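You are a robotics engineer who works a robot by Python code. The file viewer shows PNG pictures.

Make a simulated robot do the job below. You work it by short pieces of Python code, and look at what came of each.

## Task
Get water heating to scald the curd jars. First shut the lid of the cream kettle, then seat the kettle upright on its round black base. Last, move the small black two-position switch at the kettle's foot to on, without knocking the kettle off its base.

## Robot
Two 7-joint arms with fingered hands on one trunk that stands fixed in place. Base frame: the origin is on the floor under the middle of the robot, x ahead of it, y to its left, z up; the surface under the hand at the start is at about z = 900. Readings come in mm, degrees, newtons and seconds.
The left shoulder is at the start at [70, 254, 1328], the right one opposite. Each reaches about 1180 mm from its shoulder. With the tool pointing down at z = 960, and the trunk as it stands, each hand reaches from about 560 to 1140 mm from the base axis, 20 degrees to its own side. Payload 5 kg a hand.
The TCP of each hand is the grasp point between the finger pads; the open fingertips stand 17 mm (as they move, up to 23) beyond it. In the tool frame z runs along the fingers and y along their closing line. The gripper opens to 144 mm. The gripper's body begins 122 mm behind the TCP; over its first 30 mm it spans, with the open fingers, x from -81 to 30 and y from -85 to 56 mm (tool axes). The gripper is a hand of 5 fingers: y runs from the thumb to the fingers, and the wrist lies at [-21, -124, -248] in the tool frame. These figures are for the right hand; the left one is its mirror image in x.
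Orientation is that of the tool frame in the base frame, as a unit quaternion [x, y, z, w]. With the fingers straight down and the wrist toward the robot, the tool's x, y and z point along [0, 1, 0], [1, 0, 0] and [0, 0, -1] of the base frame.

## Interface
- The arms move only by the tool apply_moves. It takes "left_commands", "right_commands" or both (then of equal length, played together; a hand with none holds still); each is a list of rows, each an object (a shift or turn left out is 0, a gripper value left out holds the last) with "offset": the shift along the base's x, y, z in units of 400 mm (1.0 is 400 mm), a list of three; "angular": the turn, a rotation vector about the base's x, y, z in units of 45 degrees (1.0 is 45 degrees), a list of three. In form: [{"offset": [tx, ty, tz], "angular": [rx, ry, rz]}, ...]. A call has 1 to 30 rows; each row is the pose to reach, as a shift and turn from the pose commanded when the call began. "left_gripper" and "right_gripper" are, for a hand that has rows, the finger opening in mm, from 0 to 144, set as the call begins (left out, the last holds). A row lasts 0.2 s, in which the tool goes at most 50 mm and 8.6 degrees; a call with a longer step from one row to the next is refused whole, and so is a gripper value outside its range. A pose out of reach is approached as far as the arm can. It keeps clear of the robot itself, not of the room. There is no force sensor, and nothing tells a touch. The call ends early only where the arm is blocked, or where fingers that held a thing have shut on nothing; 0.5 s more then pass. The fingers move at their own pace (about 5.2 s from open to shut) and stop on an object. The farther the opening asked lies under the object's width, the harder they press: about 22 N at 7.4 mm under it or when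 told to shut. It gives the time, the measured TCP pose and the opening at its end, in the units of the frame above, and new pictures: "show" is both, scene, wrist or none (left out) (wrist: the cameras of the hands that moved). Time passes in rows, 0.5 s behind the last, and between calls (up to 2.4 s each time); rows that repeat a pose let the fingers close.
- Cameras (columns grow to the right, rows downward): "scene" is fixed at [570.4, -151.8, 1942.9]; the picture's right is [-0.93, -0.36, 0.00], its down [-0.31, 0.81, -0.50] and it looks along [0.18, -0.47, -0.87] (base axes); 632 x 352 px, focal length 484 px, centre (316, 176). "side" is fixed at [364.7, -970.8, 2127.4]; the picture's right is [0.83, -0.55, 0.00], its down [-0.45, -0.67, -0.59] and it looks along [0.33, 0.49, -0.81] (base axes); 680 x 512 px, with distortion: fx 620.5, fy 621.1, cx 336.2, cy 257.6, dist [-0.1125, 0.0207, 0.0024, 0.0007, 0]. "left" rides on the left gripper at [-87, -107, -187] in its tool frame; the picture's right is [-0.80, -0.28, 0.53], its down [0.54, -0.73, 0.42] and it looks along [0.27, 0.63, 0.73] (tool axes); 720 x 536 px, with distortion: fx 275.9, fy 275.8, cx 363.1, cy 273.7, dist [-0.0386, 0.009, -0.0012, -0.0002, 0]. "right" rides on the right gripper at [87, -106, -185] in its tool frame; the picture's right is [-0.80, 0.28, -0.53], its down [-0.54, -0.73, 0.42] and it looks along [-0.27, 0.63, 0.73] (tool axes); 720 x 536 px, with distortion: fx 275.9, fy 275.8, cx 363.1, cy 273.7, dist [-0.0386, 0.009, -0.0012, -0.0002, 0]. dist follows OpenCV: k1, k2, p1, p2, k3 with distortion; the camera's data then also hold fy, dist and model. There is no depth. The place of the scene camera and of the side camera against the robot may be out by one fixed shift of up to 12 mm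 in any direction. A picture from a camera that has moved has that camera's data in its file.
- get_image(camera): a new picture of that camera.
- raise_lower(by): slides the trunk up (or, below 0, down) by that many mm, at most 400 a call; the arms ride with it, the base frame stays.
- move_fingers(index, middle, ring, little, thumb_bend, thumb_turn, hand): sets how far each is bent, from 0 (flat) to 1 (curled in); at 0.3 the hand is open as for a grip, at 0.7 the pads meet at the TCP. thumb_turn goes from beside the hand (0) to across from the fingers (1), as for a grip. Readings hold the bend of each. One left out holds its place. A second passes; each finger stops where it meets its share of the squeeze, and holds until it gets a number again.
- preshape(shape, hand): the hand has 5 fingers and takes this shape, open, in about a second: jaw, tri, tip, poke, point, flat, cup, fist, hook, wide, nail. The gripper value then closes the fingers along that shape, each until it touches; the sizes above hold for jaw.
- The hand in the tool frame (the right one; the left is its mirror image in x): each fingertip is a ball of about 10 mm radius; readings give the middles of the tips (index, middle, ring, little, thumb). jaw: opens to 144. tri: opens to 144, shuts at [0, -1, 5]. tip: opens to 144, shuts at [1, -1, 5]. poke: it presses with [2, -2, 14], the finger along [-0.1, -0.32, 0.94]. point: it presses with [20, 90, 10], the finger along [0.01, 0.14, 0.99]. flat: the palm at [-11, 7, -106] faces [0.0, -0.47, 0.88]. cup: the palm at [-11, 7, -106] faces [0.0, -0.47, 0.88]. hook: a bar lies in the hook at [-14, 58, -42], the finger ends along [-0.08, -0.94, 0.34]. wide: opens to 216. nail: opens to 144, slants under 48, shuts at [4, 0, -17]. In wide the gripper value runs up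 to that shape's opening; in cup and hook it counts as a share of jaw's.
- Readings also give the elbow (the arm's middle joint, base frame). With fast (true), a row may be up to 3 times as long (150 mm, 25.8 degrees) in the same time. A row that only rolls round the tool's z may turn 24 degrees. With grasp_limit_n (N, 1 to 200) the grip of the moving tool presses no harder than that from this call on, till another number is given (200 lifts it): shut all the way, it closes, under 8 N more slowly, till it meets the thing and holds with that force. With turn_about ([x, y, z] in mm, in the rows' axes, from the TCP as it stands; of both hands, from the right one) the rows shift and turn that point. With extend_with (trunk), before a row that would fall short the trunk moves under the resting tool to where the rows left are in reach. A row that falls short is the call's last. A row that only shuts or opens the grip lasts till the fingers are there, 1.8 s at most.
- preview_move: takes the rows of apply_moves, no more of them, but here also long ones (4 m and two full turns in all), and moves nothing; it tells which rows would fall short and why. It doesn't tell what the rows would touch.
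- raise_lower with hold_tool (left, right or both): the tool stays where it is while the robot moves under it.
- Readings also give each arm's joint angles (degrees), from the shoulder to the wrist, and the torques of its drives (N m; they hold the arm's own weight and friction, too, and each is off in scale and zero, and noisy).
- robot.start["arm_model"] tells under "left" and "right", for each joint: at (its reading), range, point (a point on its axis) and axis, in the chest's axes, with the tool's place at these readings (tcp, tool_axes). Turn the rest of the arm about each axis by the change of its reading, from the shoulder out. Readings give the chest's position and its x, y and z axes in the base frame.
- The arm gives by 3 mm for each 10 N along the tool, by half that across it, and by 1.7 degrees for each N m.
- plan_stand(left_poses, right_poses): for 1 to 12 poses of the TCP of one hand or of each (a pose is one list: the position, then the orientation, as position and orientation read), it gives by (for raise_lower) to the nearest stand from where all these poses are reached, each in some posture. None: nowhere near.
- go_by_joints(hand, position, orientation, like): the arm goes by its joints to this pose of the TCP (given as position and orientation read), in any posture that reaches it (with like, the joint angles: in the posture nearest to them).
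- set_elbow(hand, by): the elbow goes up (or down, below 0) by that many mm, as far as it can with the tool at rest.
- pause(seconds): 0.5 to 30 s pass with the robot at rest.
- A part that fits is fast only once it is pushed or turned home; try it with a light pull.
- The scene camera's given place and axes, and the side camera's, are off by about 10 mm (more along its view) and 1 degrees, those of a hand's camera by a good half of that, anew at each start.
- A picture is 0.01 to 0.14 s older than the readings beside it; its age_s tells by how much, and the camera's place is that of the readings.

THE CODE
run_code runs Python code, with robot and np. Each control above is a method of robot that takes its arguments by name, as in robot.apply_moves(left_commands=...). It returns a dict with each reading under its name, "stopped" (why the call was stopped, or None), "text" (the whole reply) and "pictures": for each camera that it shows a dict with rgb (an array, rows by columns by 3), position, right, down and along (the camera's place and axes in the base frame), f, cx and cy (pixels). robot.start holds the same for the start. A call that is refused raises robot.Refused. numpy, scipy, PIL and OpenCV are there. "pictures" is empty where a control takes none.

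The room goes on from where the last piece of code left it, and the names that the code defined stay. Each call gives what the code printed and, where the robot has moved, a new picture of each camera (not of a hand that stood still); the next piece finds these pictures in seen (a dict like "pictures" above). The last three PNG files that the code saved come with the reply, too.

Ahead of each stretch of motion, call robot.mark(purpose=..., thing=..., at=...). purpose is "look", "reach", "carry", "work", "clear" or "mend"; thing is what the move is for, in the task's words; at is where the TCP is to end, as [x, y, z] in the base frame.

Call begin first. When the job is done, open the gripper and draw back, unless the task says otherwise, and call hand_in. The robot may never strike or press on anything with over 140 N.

Request:
begin()

```text
The code runs in /workdir/runs/start0.
clock: 0.0
left_position: [662.1, -100.6, 1387.5]
left_orientation: [0.707, 0.707, 0.001, -0.001]
left_gripper_width: 143.7
left_shape: jaw
left_bend: [0.3, 0.3, 0.3, 0.3, 0.3, 0.97]
left_fingertips: [[-8.4, 81.0, 4.9], [15.7, 81.4, 6.2], [39.0, 82.7, 0.1], [61.0, 79.9, -26.0], [0.1, -83.4, 2.8]]
left_joint angles: [99.3, 9.3, -60.2, 97.6, 63.1, -115.5, 74.8]
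left_joint torques: [24.02, 6.02, 22.99, -0.74, -3.71, -0.19, 0.39]
left_elbow: [528.2, 299.6, 1420.3]
right_position: [435.5, -542.6, 1369.3]
right_orientation: [0.707, 0.707, 0.0, 0.0]
right_gripper_width: 143.8
right_shape: jaw
right_bend: [0.3, 0.3, 0.3, 0.3, 0.3, 0.97]
right_fingertips: [[7.6, 81.1, 5.0], [-16.2, 82.0, 5.9], [-38.6, 83.0, -1.0], [-60.8, 80.1, -25.5], [-0.2, -82.7, 3.8]]
right_joint angles: [48.3, 127.4, -24.4, 124.1, 117.5, -62.9, 15.5]
right_joint torques: [3.89, 19.19, 18.19, -13.4, -0.6, 1.79, -0.08]
right_elbow: [-114.7, -633.5, 1533.0]
trunk travel left (down, up): [-426.0, 514.0]
chest position: [5.5, -4.4, 1328.0]
chest axes: [[1.0, -0.0002, -0.0038], [0.0002, 1.0, 0.0026], [0.0038, -0.0026, 1.0]]
at 0 s; pictures: scene, right, left, side
```

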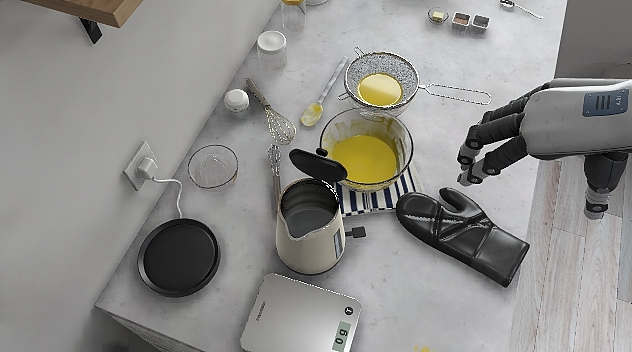

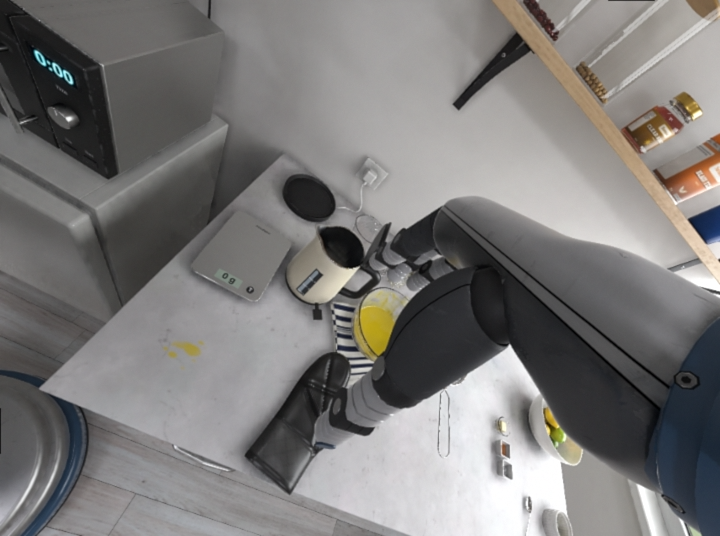

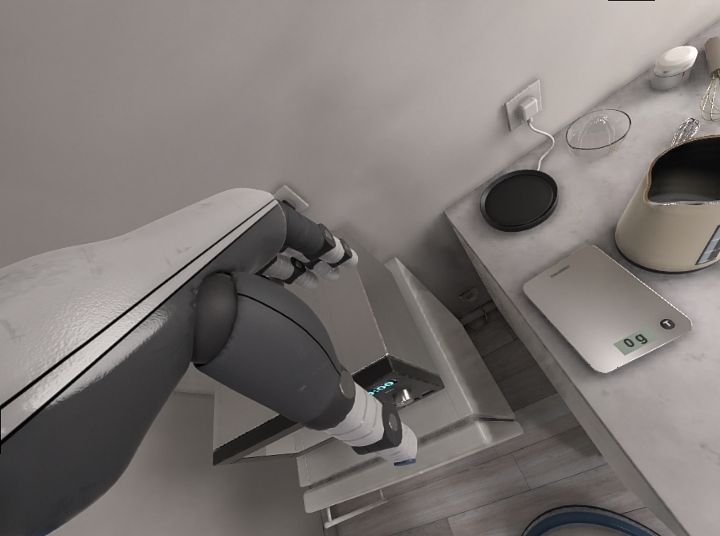

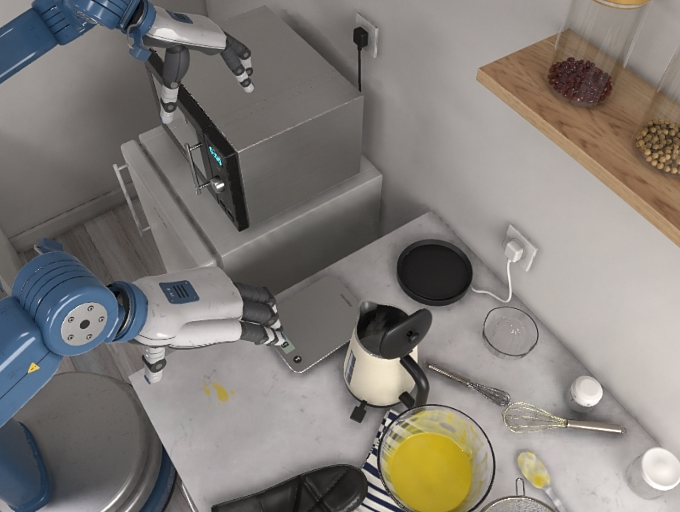

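```python
import cv2, json
from PIL import Image
S=robot.start
print(S.keys())
P0=S['pictures']
for k,v in P0.items():
    print(k,{a:(b if a!='rgb' else b.shape) for a,b in v.items()})
print(S['arm_model'])
def crop(p,box,s,name):
    im=Image.fromarray(p['rgb']).crop(box); im=im.resize((int(im.width*s),int(im.height*s)),Image.LANCZOS); im.save(name)
crop(P0['scene'],(240,120,400,300),6,'a.png')
crop(P0['side'],(320,270,480,450),6,'b.png')
crop(P0['right'],(270,200,410,340),7,'c.png')
```

```text
dict_keys(['stopped', 'text', 'clock', 'left_position', 'left_orientation', 'left_gripper_width', 'left_shape', 'left_bend', 'left_fingertips', 'left_joint angles', 'left_joint torques', 'left_elbow', 'right_position', 'right_orientation', 'right_gripper_width', 'right_shape', 'right_bend', 'right_fingertips', 'right_joint angles', 'right_joint torques', 'right_elbow', 'trunk travel left (down, up)', 'chest position', 'chest axes', 'pictures', 'arm_model'])
scene {'position': array([ 570.4, -151.8, 1942.9]), 'right': array([-0.9345, -0.3559,  0.    ]), 'down': array([-0.3086,  0.8103, -0.4981]), 'along': array([ 0.1773, -0.4655, -0.8671]), 'f': 483.6, 'cx': 316.0, 'cy': 176.0, 'age_s': 0.118, 'rgb': (352, 632, 3)}
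right {'position': array([ 330.7, -456.8, 1556. ]), 'right': array([ 0.2842, -0.7972,  0.5326]), 'down': array([-0.7258, -0.5419, -0.4238]), 'along': array([ 0.6265, -0.266 , -0.7326]), 'f': 275.9, 'cx': 363.1, 'cy': 273.7, 'fy': 275.8, 'dist': array([-0.0386,  0.009 , -0.0012, -0.0002,  0.    ]), 'model': 'radial', 'age_s': 0.103, 'rgb': (536, 720, 3)}
left {'position': array([ 555.4, -188.9, 1575.3]), 'right': array([-0.2855, -0.7947, -0.5357]), 'down': array([-0.7257,  0.5444, -0.4208]), 'along': array([ 0.626 ,  0.2686, -0.7321]), 'f': 275.9, 'cx': 363.1, 'cy': 273.7, 'fy': 275.8, 'dist': array([-0.0386,  0.009 , -0.0012, -0.0002,  0.    ]), 'model': 'radial', 'age_s': 0.095, 'rgb': (536, 720, 3)}
side {'position': array([ 364.7, -970.8, 2127.4]), 'right': array([ 0.8329, -0.5534,  0.    ]), 'down': array([-0.4462, -0.6716, -0.5915]), 'along': array([ 0.3273,  0.4927, -0.8063]), 'f': 620.5, 'cx': 336.2, 'cy': 257.6, 'fy': 621.1, 'dist': array([-0.1125,  0.0207,  0.0024,  0.0007,  0.    ]), 'model': 'radial', 'age_s': 0.112, 'rgb': (512, 680, 3)}
{'left': {'at': [99.29, 9.28, -60.23, 97.62, 63.14, -115.5, 74.83], 'range': [[-66.0, 170.0], [-23.0, 147.0], [-147.0, 147.0], [2.0, 144.0], [-164.0, 164.0], [-115.0, 115.0], [-172.0, 172.0]], 'point': [[64.9, 175.2, 0.2], [64.9, 257.2, 0.0], [201.6, 279.9, 22.8], [522.4, 302.9, 94.2], [546.5, 184.3, 169.9], [524.9, -71.0, 313.5], [558.3, -71.2, 269.8]], 'axis': [[0.0, -1.0, 0.0026], [-0.1651, 0.0026, 0.9863], [-0.9734, -0.1617, -0.1626], [0.2224, -0.4923, -0.8416], [0.0735, 0.8692, -0.489], [-0.7668, -0.2643, -0.5849], [-0.6071, 0.0031, 0.7946]], 'slides': [False, False, False, False, False, False, False], 'tcp': [650.9, -93.3, 66.2], 'tool_axes': [[-0.0002, 1.0, -0.0041], [1.0, 0.0002, 0.0067], [0.0067, -0.0041, -1.0]]}, 'right':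 {'at': [48.27, 127.43, -24.4, 124.15, 117.51, -62.9, 15.48], 'range': [[-66.0, 170.0], [-23.0, 147.0], [-147.0, 147.0], [2.0, 144.0], [-164.0, 164.0], [-115.0, 115.0], [-172.0, 172.0]], 'point': [[64.9, -168.2, 1.1], [64.9, -250.2, 1.3], [1.0, -361.6, 58.2], [-118.2, -630.1, 207.2], [17.8, -625.2, 250.0], [299.3, -555.2, 296.3], [332.7, -555.3, 252.6]], 'axis': [[0.0, -1.0, 0.0026], [-0.6628, -0.002, -0.7488], [-0.4551, -0.793, 0.405], [-0.2677, 0.5556, 0.7872], [0.9583, 0.2384, 0.1576], [0.2124, -0.9631, 0.1653], [0.6068, -0.0026, -0.7948]], 'slides': [False, False, False, False, False, False, False], 'tcp': [425.2, -534.7, 48.8], 'tool_axes': [[-0.0003, 1.0, -0.0035], [1.0, 0.0003, 0.0063], [0.0063, -0.0035, -1.0]]}}
at 0 s; pictures: a.png, b.png, c.png
```

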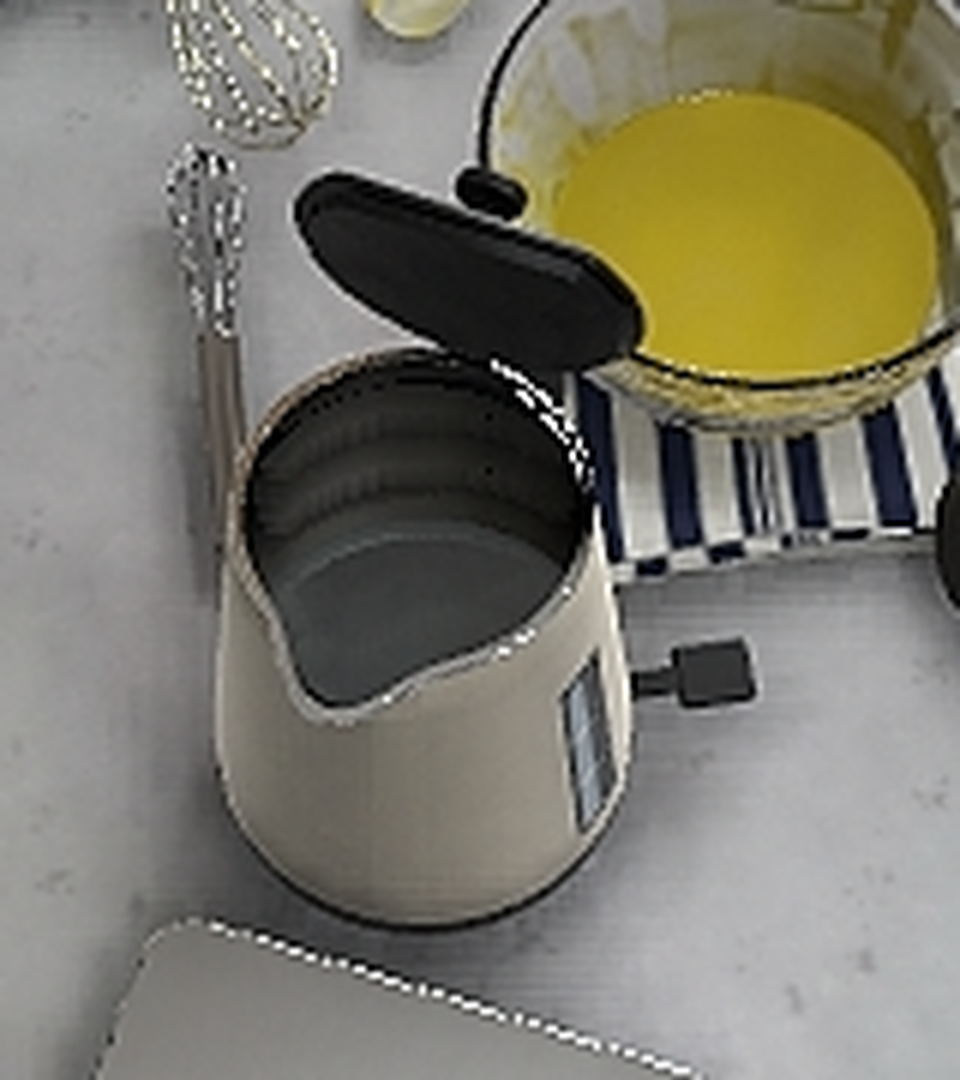

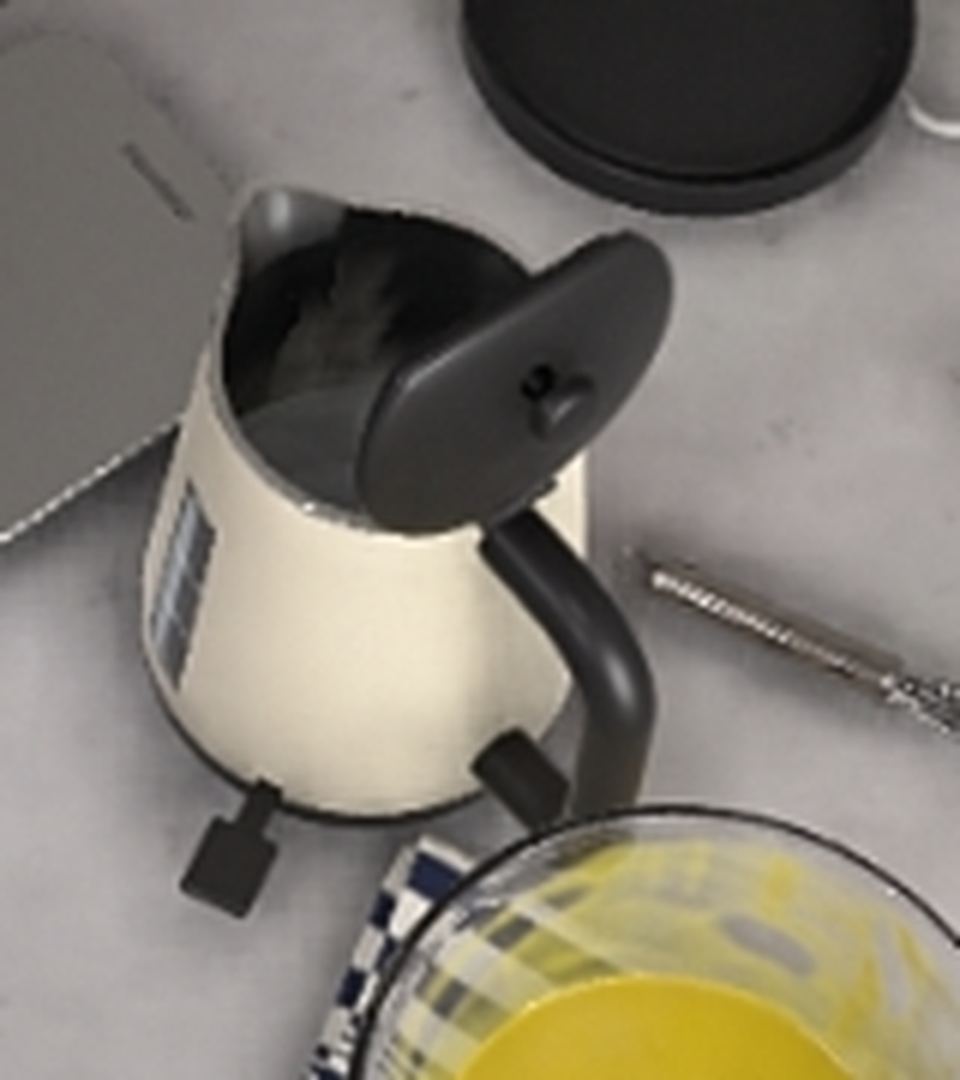

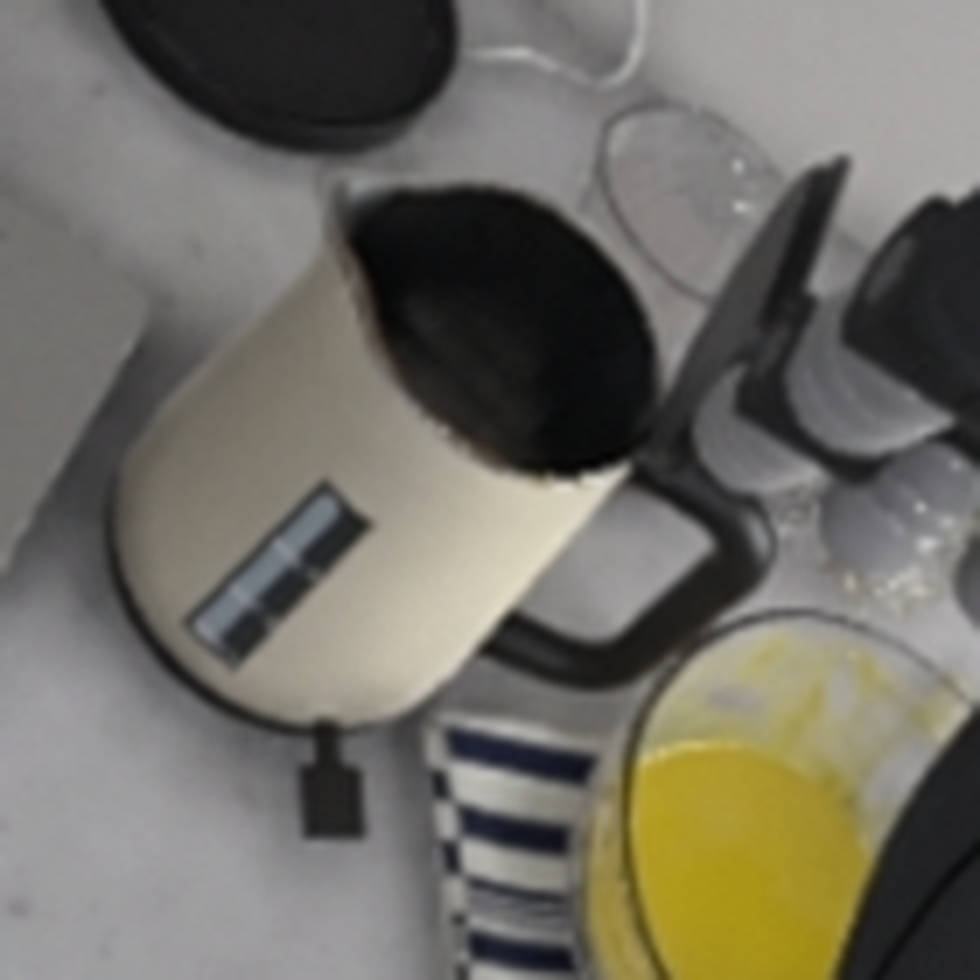

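```python
def K(p): return np.array([[p['f'],0,p['cx']],[0,p.get('fy',p['f']),p['cy']],[0,0,1.]])
def Rm(p):
    R=np.array([p['right'],p['down'],p['along']],float); u,s,vt=np.linalg.svd(R); return u@vt
def D(p): return np.array(p.get('dist',np.zeros(5)),float)
def proj(p,X):
    X=np.atleast_2d(np.array(X,float)); Xc=(X-p['position'])@Rm(p).T
    uv,_=cv2.projectPoints(Xc,np.zeros(3),np.zeros(3),K(p),D(p)); return uv.reshape(-1,2)
def ray(p,uv):
    n=cv2.undistortPointsIter(np.array([[uv]],float),K(p),D(p),None,None,(3,100,1e-9)).reshape(2)
    d=Rm(p).T@np.array([n[0],n[1],1]); return d/np.linalg.norm(d)
def onz(p,uv,z):
    d=ray(p,uv); return p['position']+d*(z-p['position'][2])/d[2]
def tri(obs):
    A=np.zeros((3,3));b=np.zeros(3)
    for p,uv in obs:
        d=ray(p,uv);M=np.eye(3)-np.outer(d,d);A+=M;b+=M@p['position']
    X=np.linalg.solve(A,b)
    return X,[np.round(proj(p,X)[0]-uv,1) for p,uv in obs]
from PIL import ImageDraw
def crop(p,box,s,name,pts=None,grid=20,gain=1.0):
    a=p['rgb']
    if gain!=1: a=(255*(a/255.)**(1/gain)).astype(np.uint8)
    im=Image.fromarray(a).crop(box); im=im.resize((int(im.width*s),int(im.height*s)),Image.BICUBIC)
    d=ImageDraw.Draw(im)
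    if grid:
        for x in range((box[0]//grid+1)*grid,box[2],grid):
            X=(x+.5-box[0])*s; d.line([X,0,X,8],fill='red'); d.text((X+2,8),str(x),fill='red')
            for y in range((box[1]//grid+1)*grid,box[3],grid):
                Y=(y+.5-box[1])*s; d.line([X-2,Y,X+2,Y],fill='red'); d.line([X,Y-2,X,Y+2],fill='red')
        for y in range((box[1]//grid+1)*grid,box[3],grid):
            Y=(y+.5-box[1])*s; d.line([0,Y,8,Y],fill='red'); d.text((10,Y-4),str(y),fill='red')
    if pts is not None:
        for u in proj(p,pts):
            X=(u[0]+.5-box[0])*s;Y=(u[1]+.5-box[1])*s; d.ellipse([X-1.5,Y-1.5,X+1.5,Y+1.5],fill='lime')
    im.save(name)
crop(P0['scene'],(80,110,400,352),4,'a.png')
crop(P0['side'],(260,190,560,450),4,'b.png')
crop(P0['right'],(170,140,410,380),5,'c.png')
```

```text
at 0 s; pictures: a.png, b.png, c.png
```

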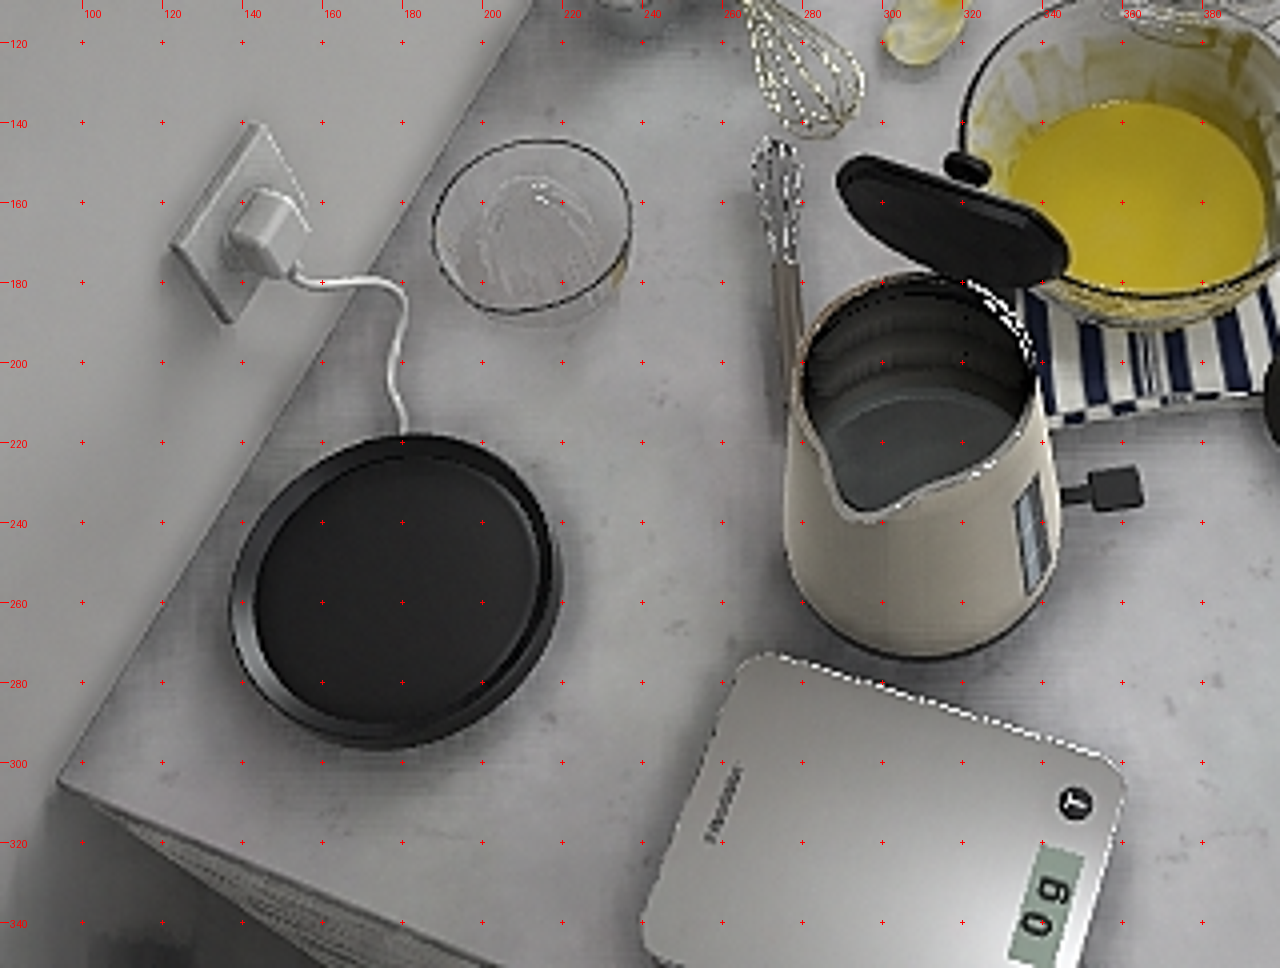

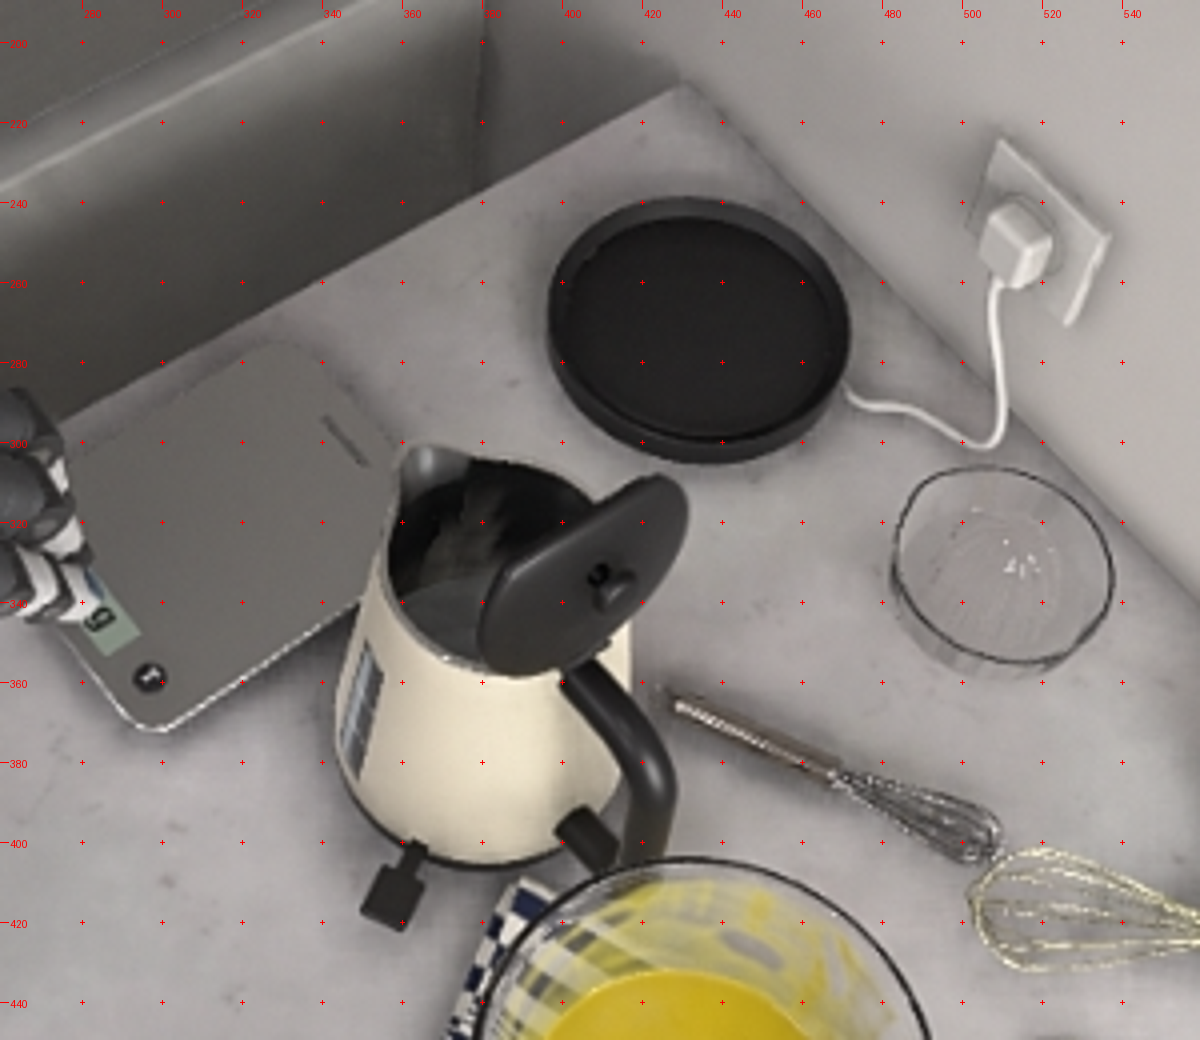

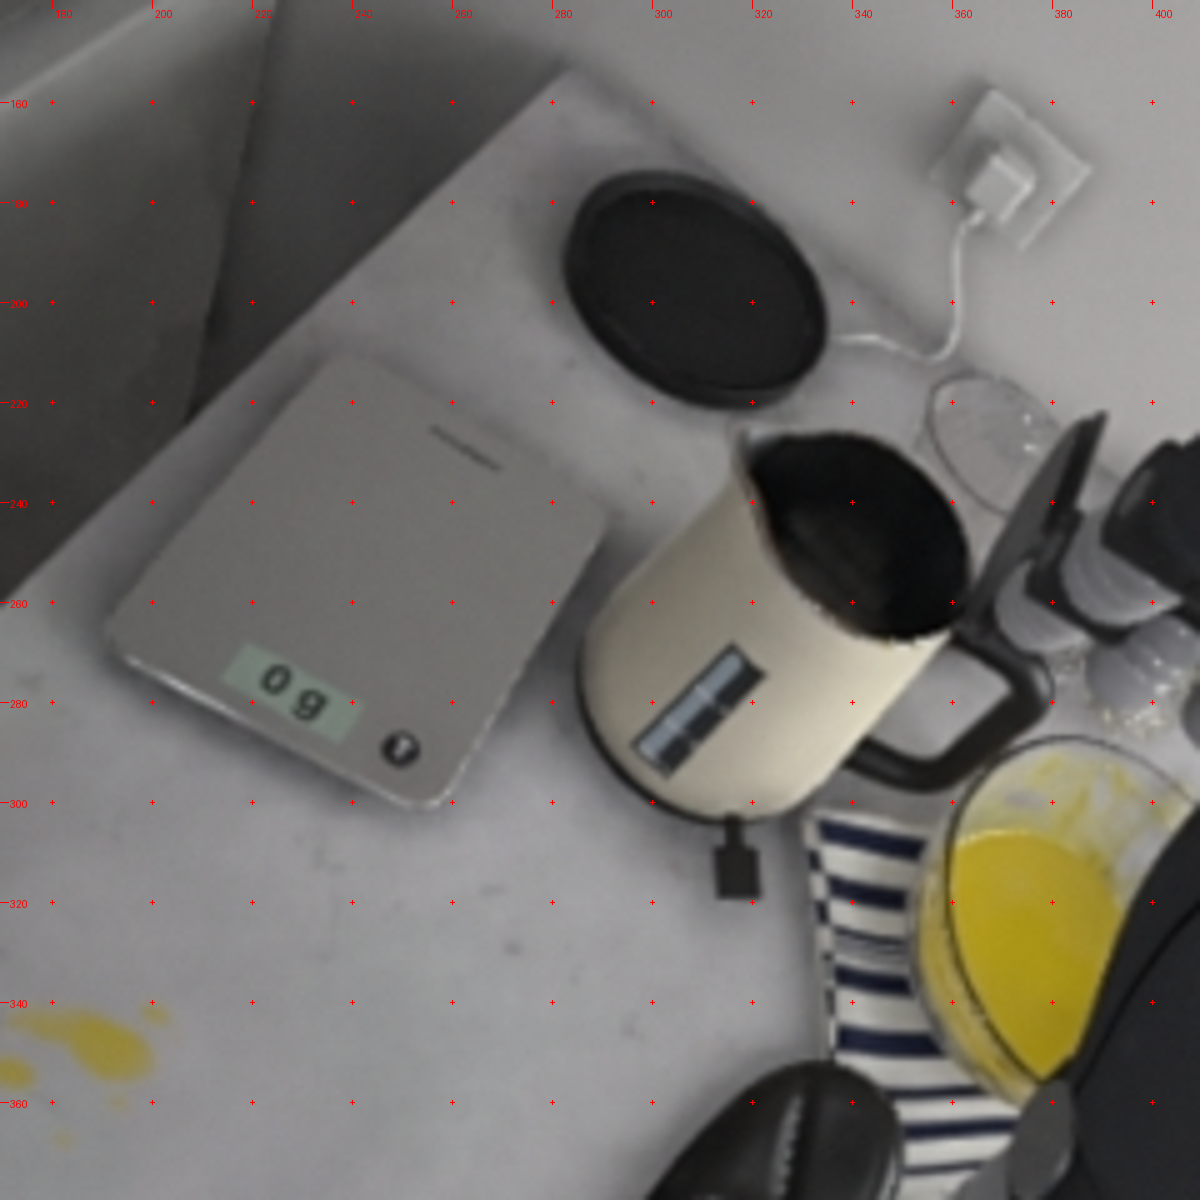

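```python
crop(P0['left'],(430,60,720,390),4,'a.png')
```

```text
at 0 s; pictures: a.png
```

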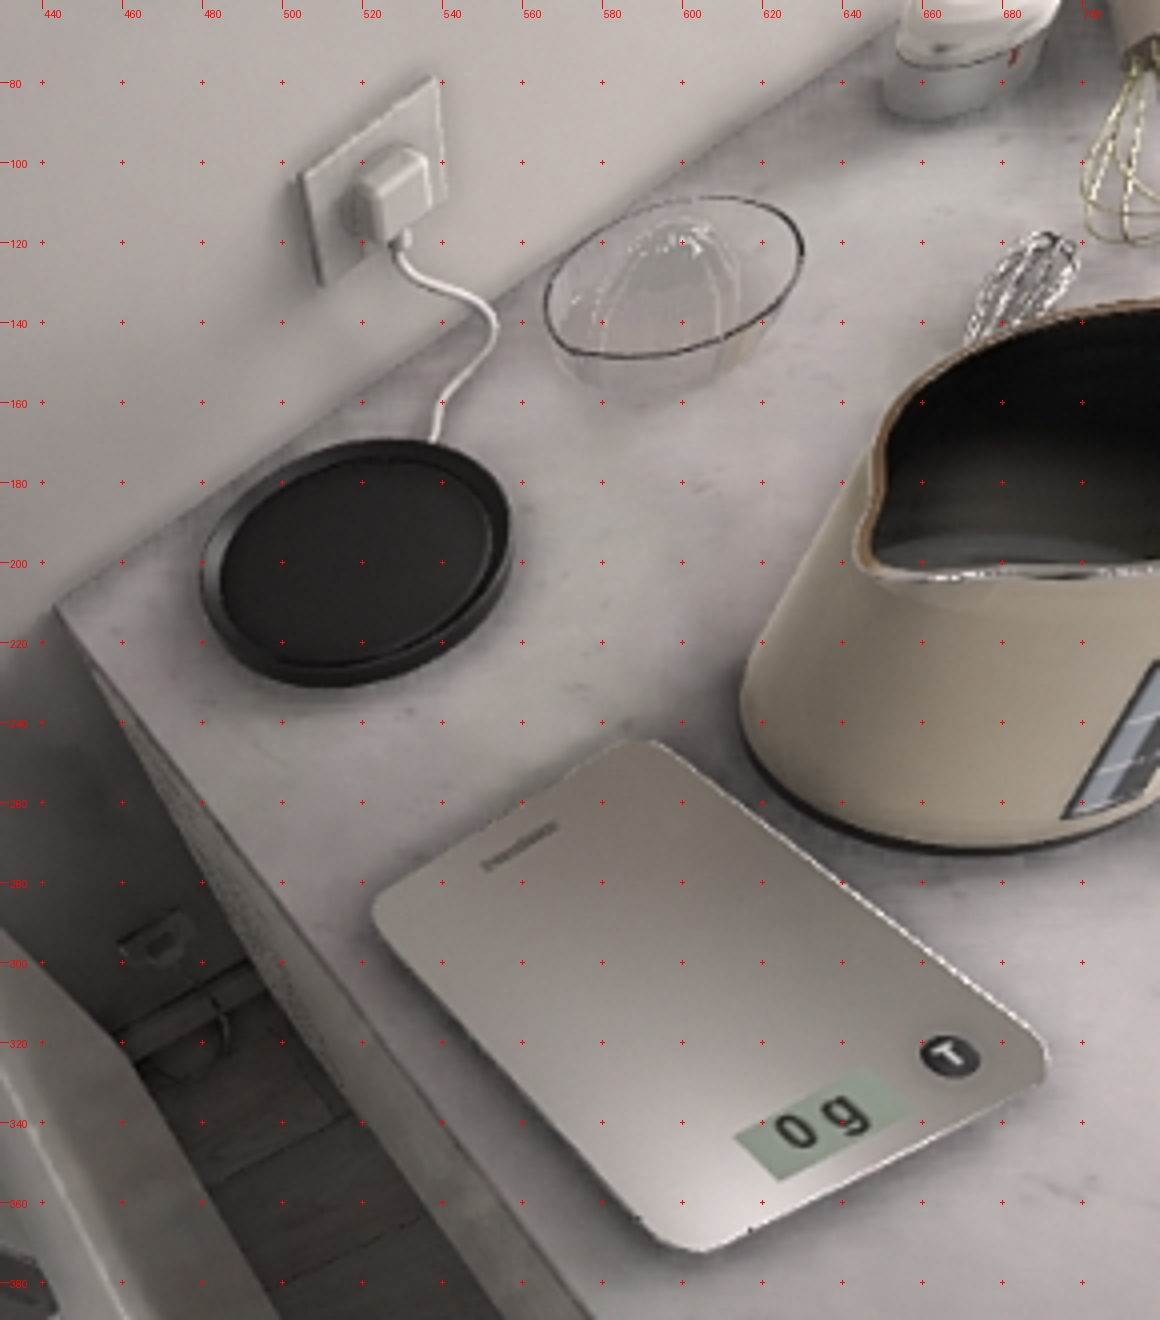

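```python
from scipy.spatial.transform import Rotation as Rot
def tips(r,h):
    return np.array(r[h+'_position'])+Rot.from_quat(r[h+'_orientation']).apply(np.array(r[h+'_fingertips']))
crop(P0['scene'],(400,60,632,352),4,'a.png',tips(S,'right'))
crop(P0['side'],(110,260,320,420),5,'b.png',tips(S,'right'))
crop(P0['side'],(120,0,400,260),4,'c.png',tips(S,'left'))
```

```text
at 0 s; pictures: a.png, b.png, c.png
```

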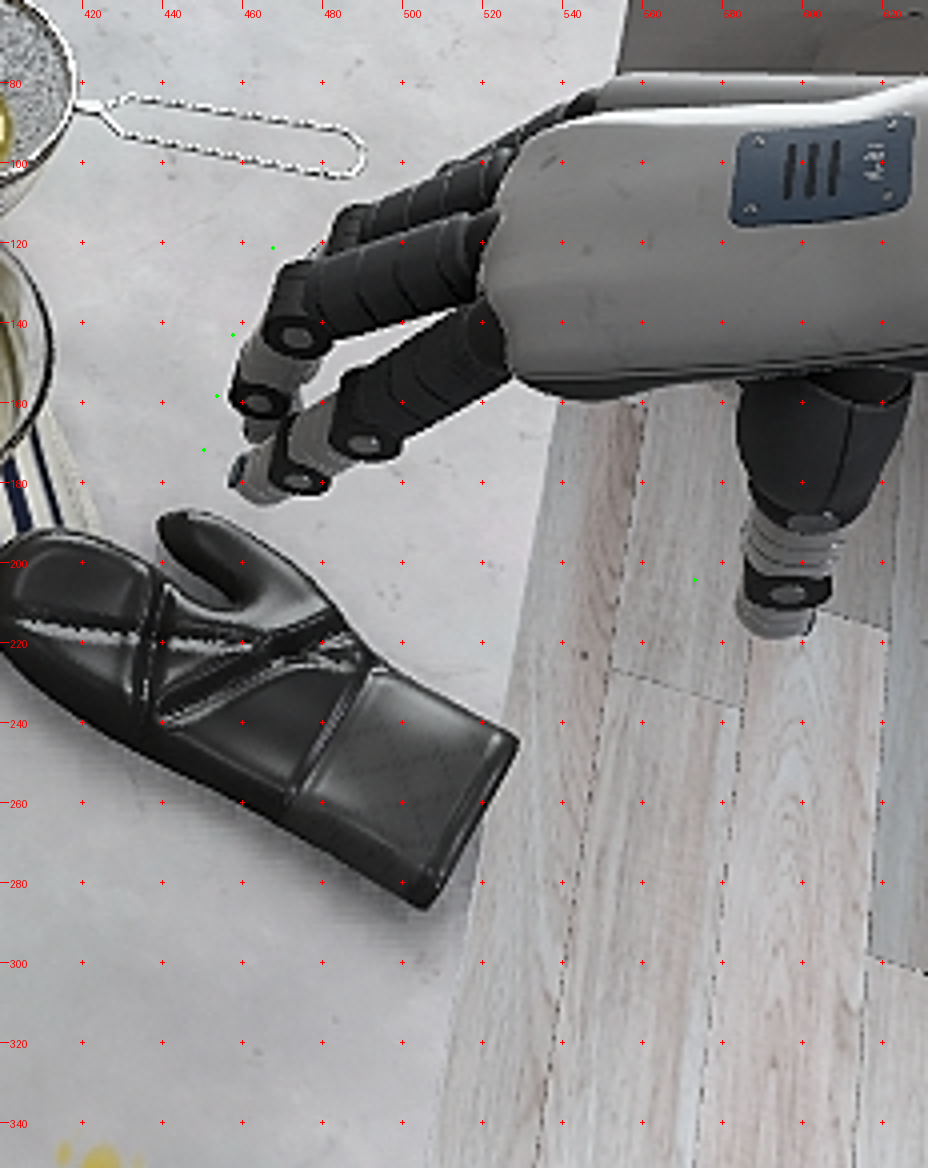

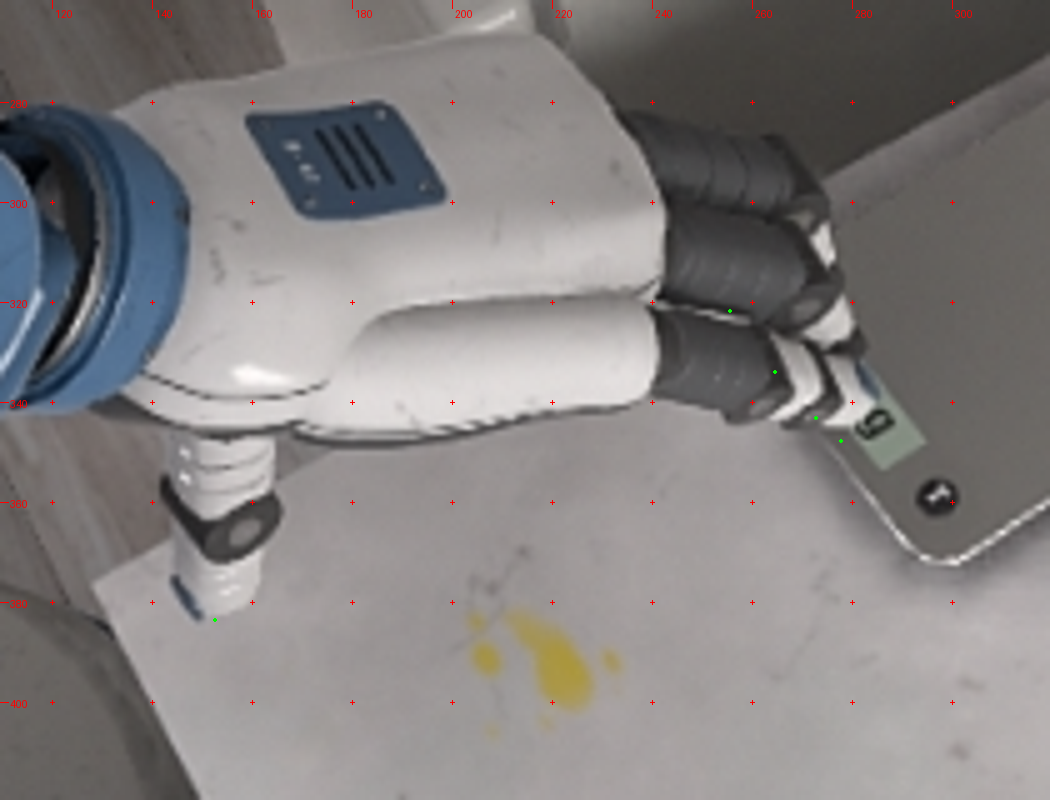

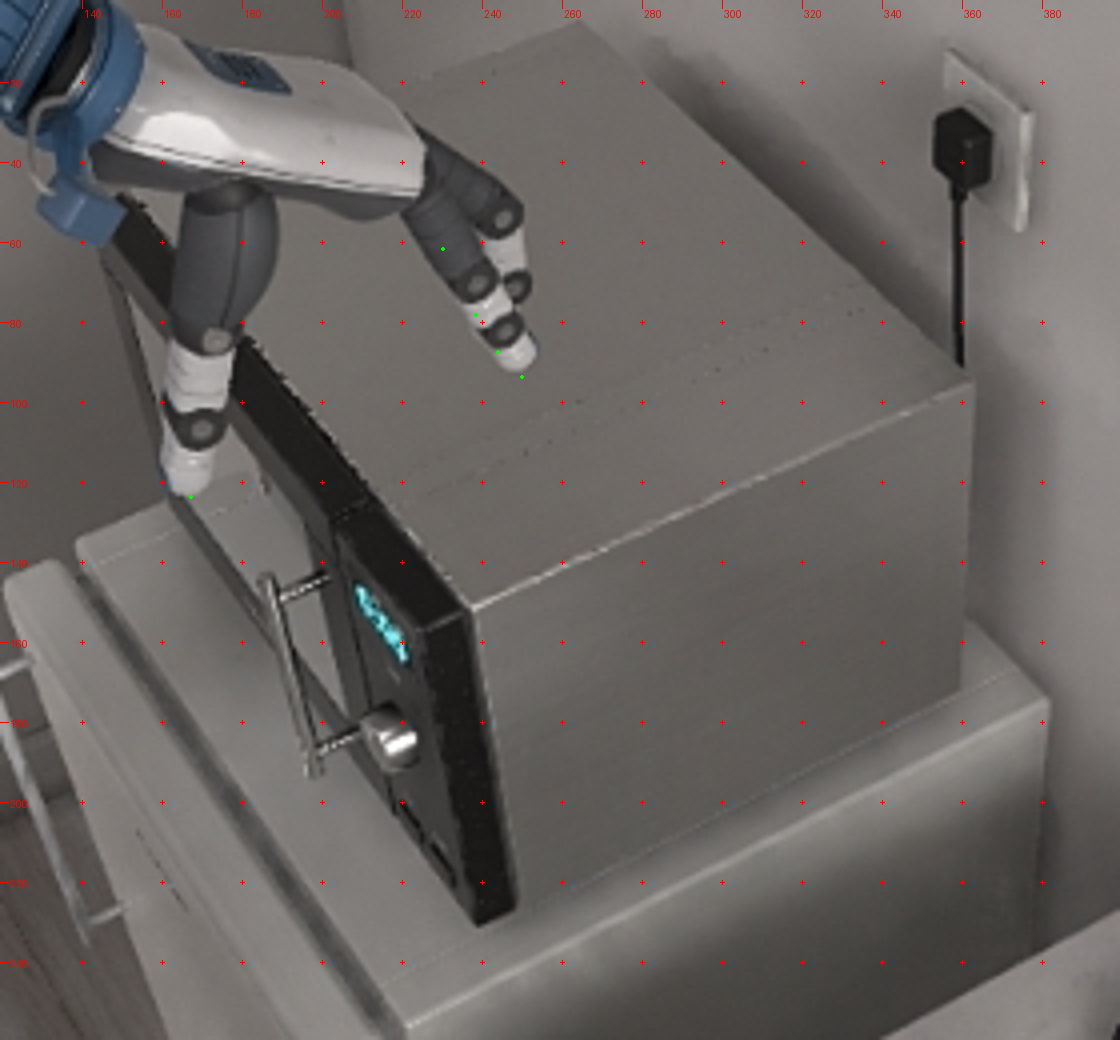

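```python
crop(P0['right'],(230,210,530,510),4,'a.png',tips(S,'right'))
crop(P0['left'],(250,200,540,480),4,'b.png',tips(S,'left'))
crop(P0['right'],(0,0,280,420),3,'c.png')
```

```text
at 0 s; pictures: a.png, b.png, c.png
```

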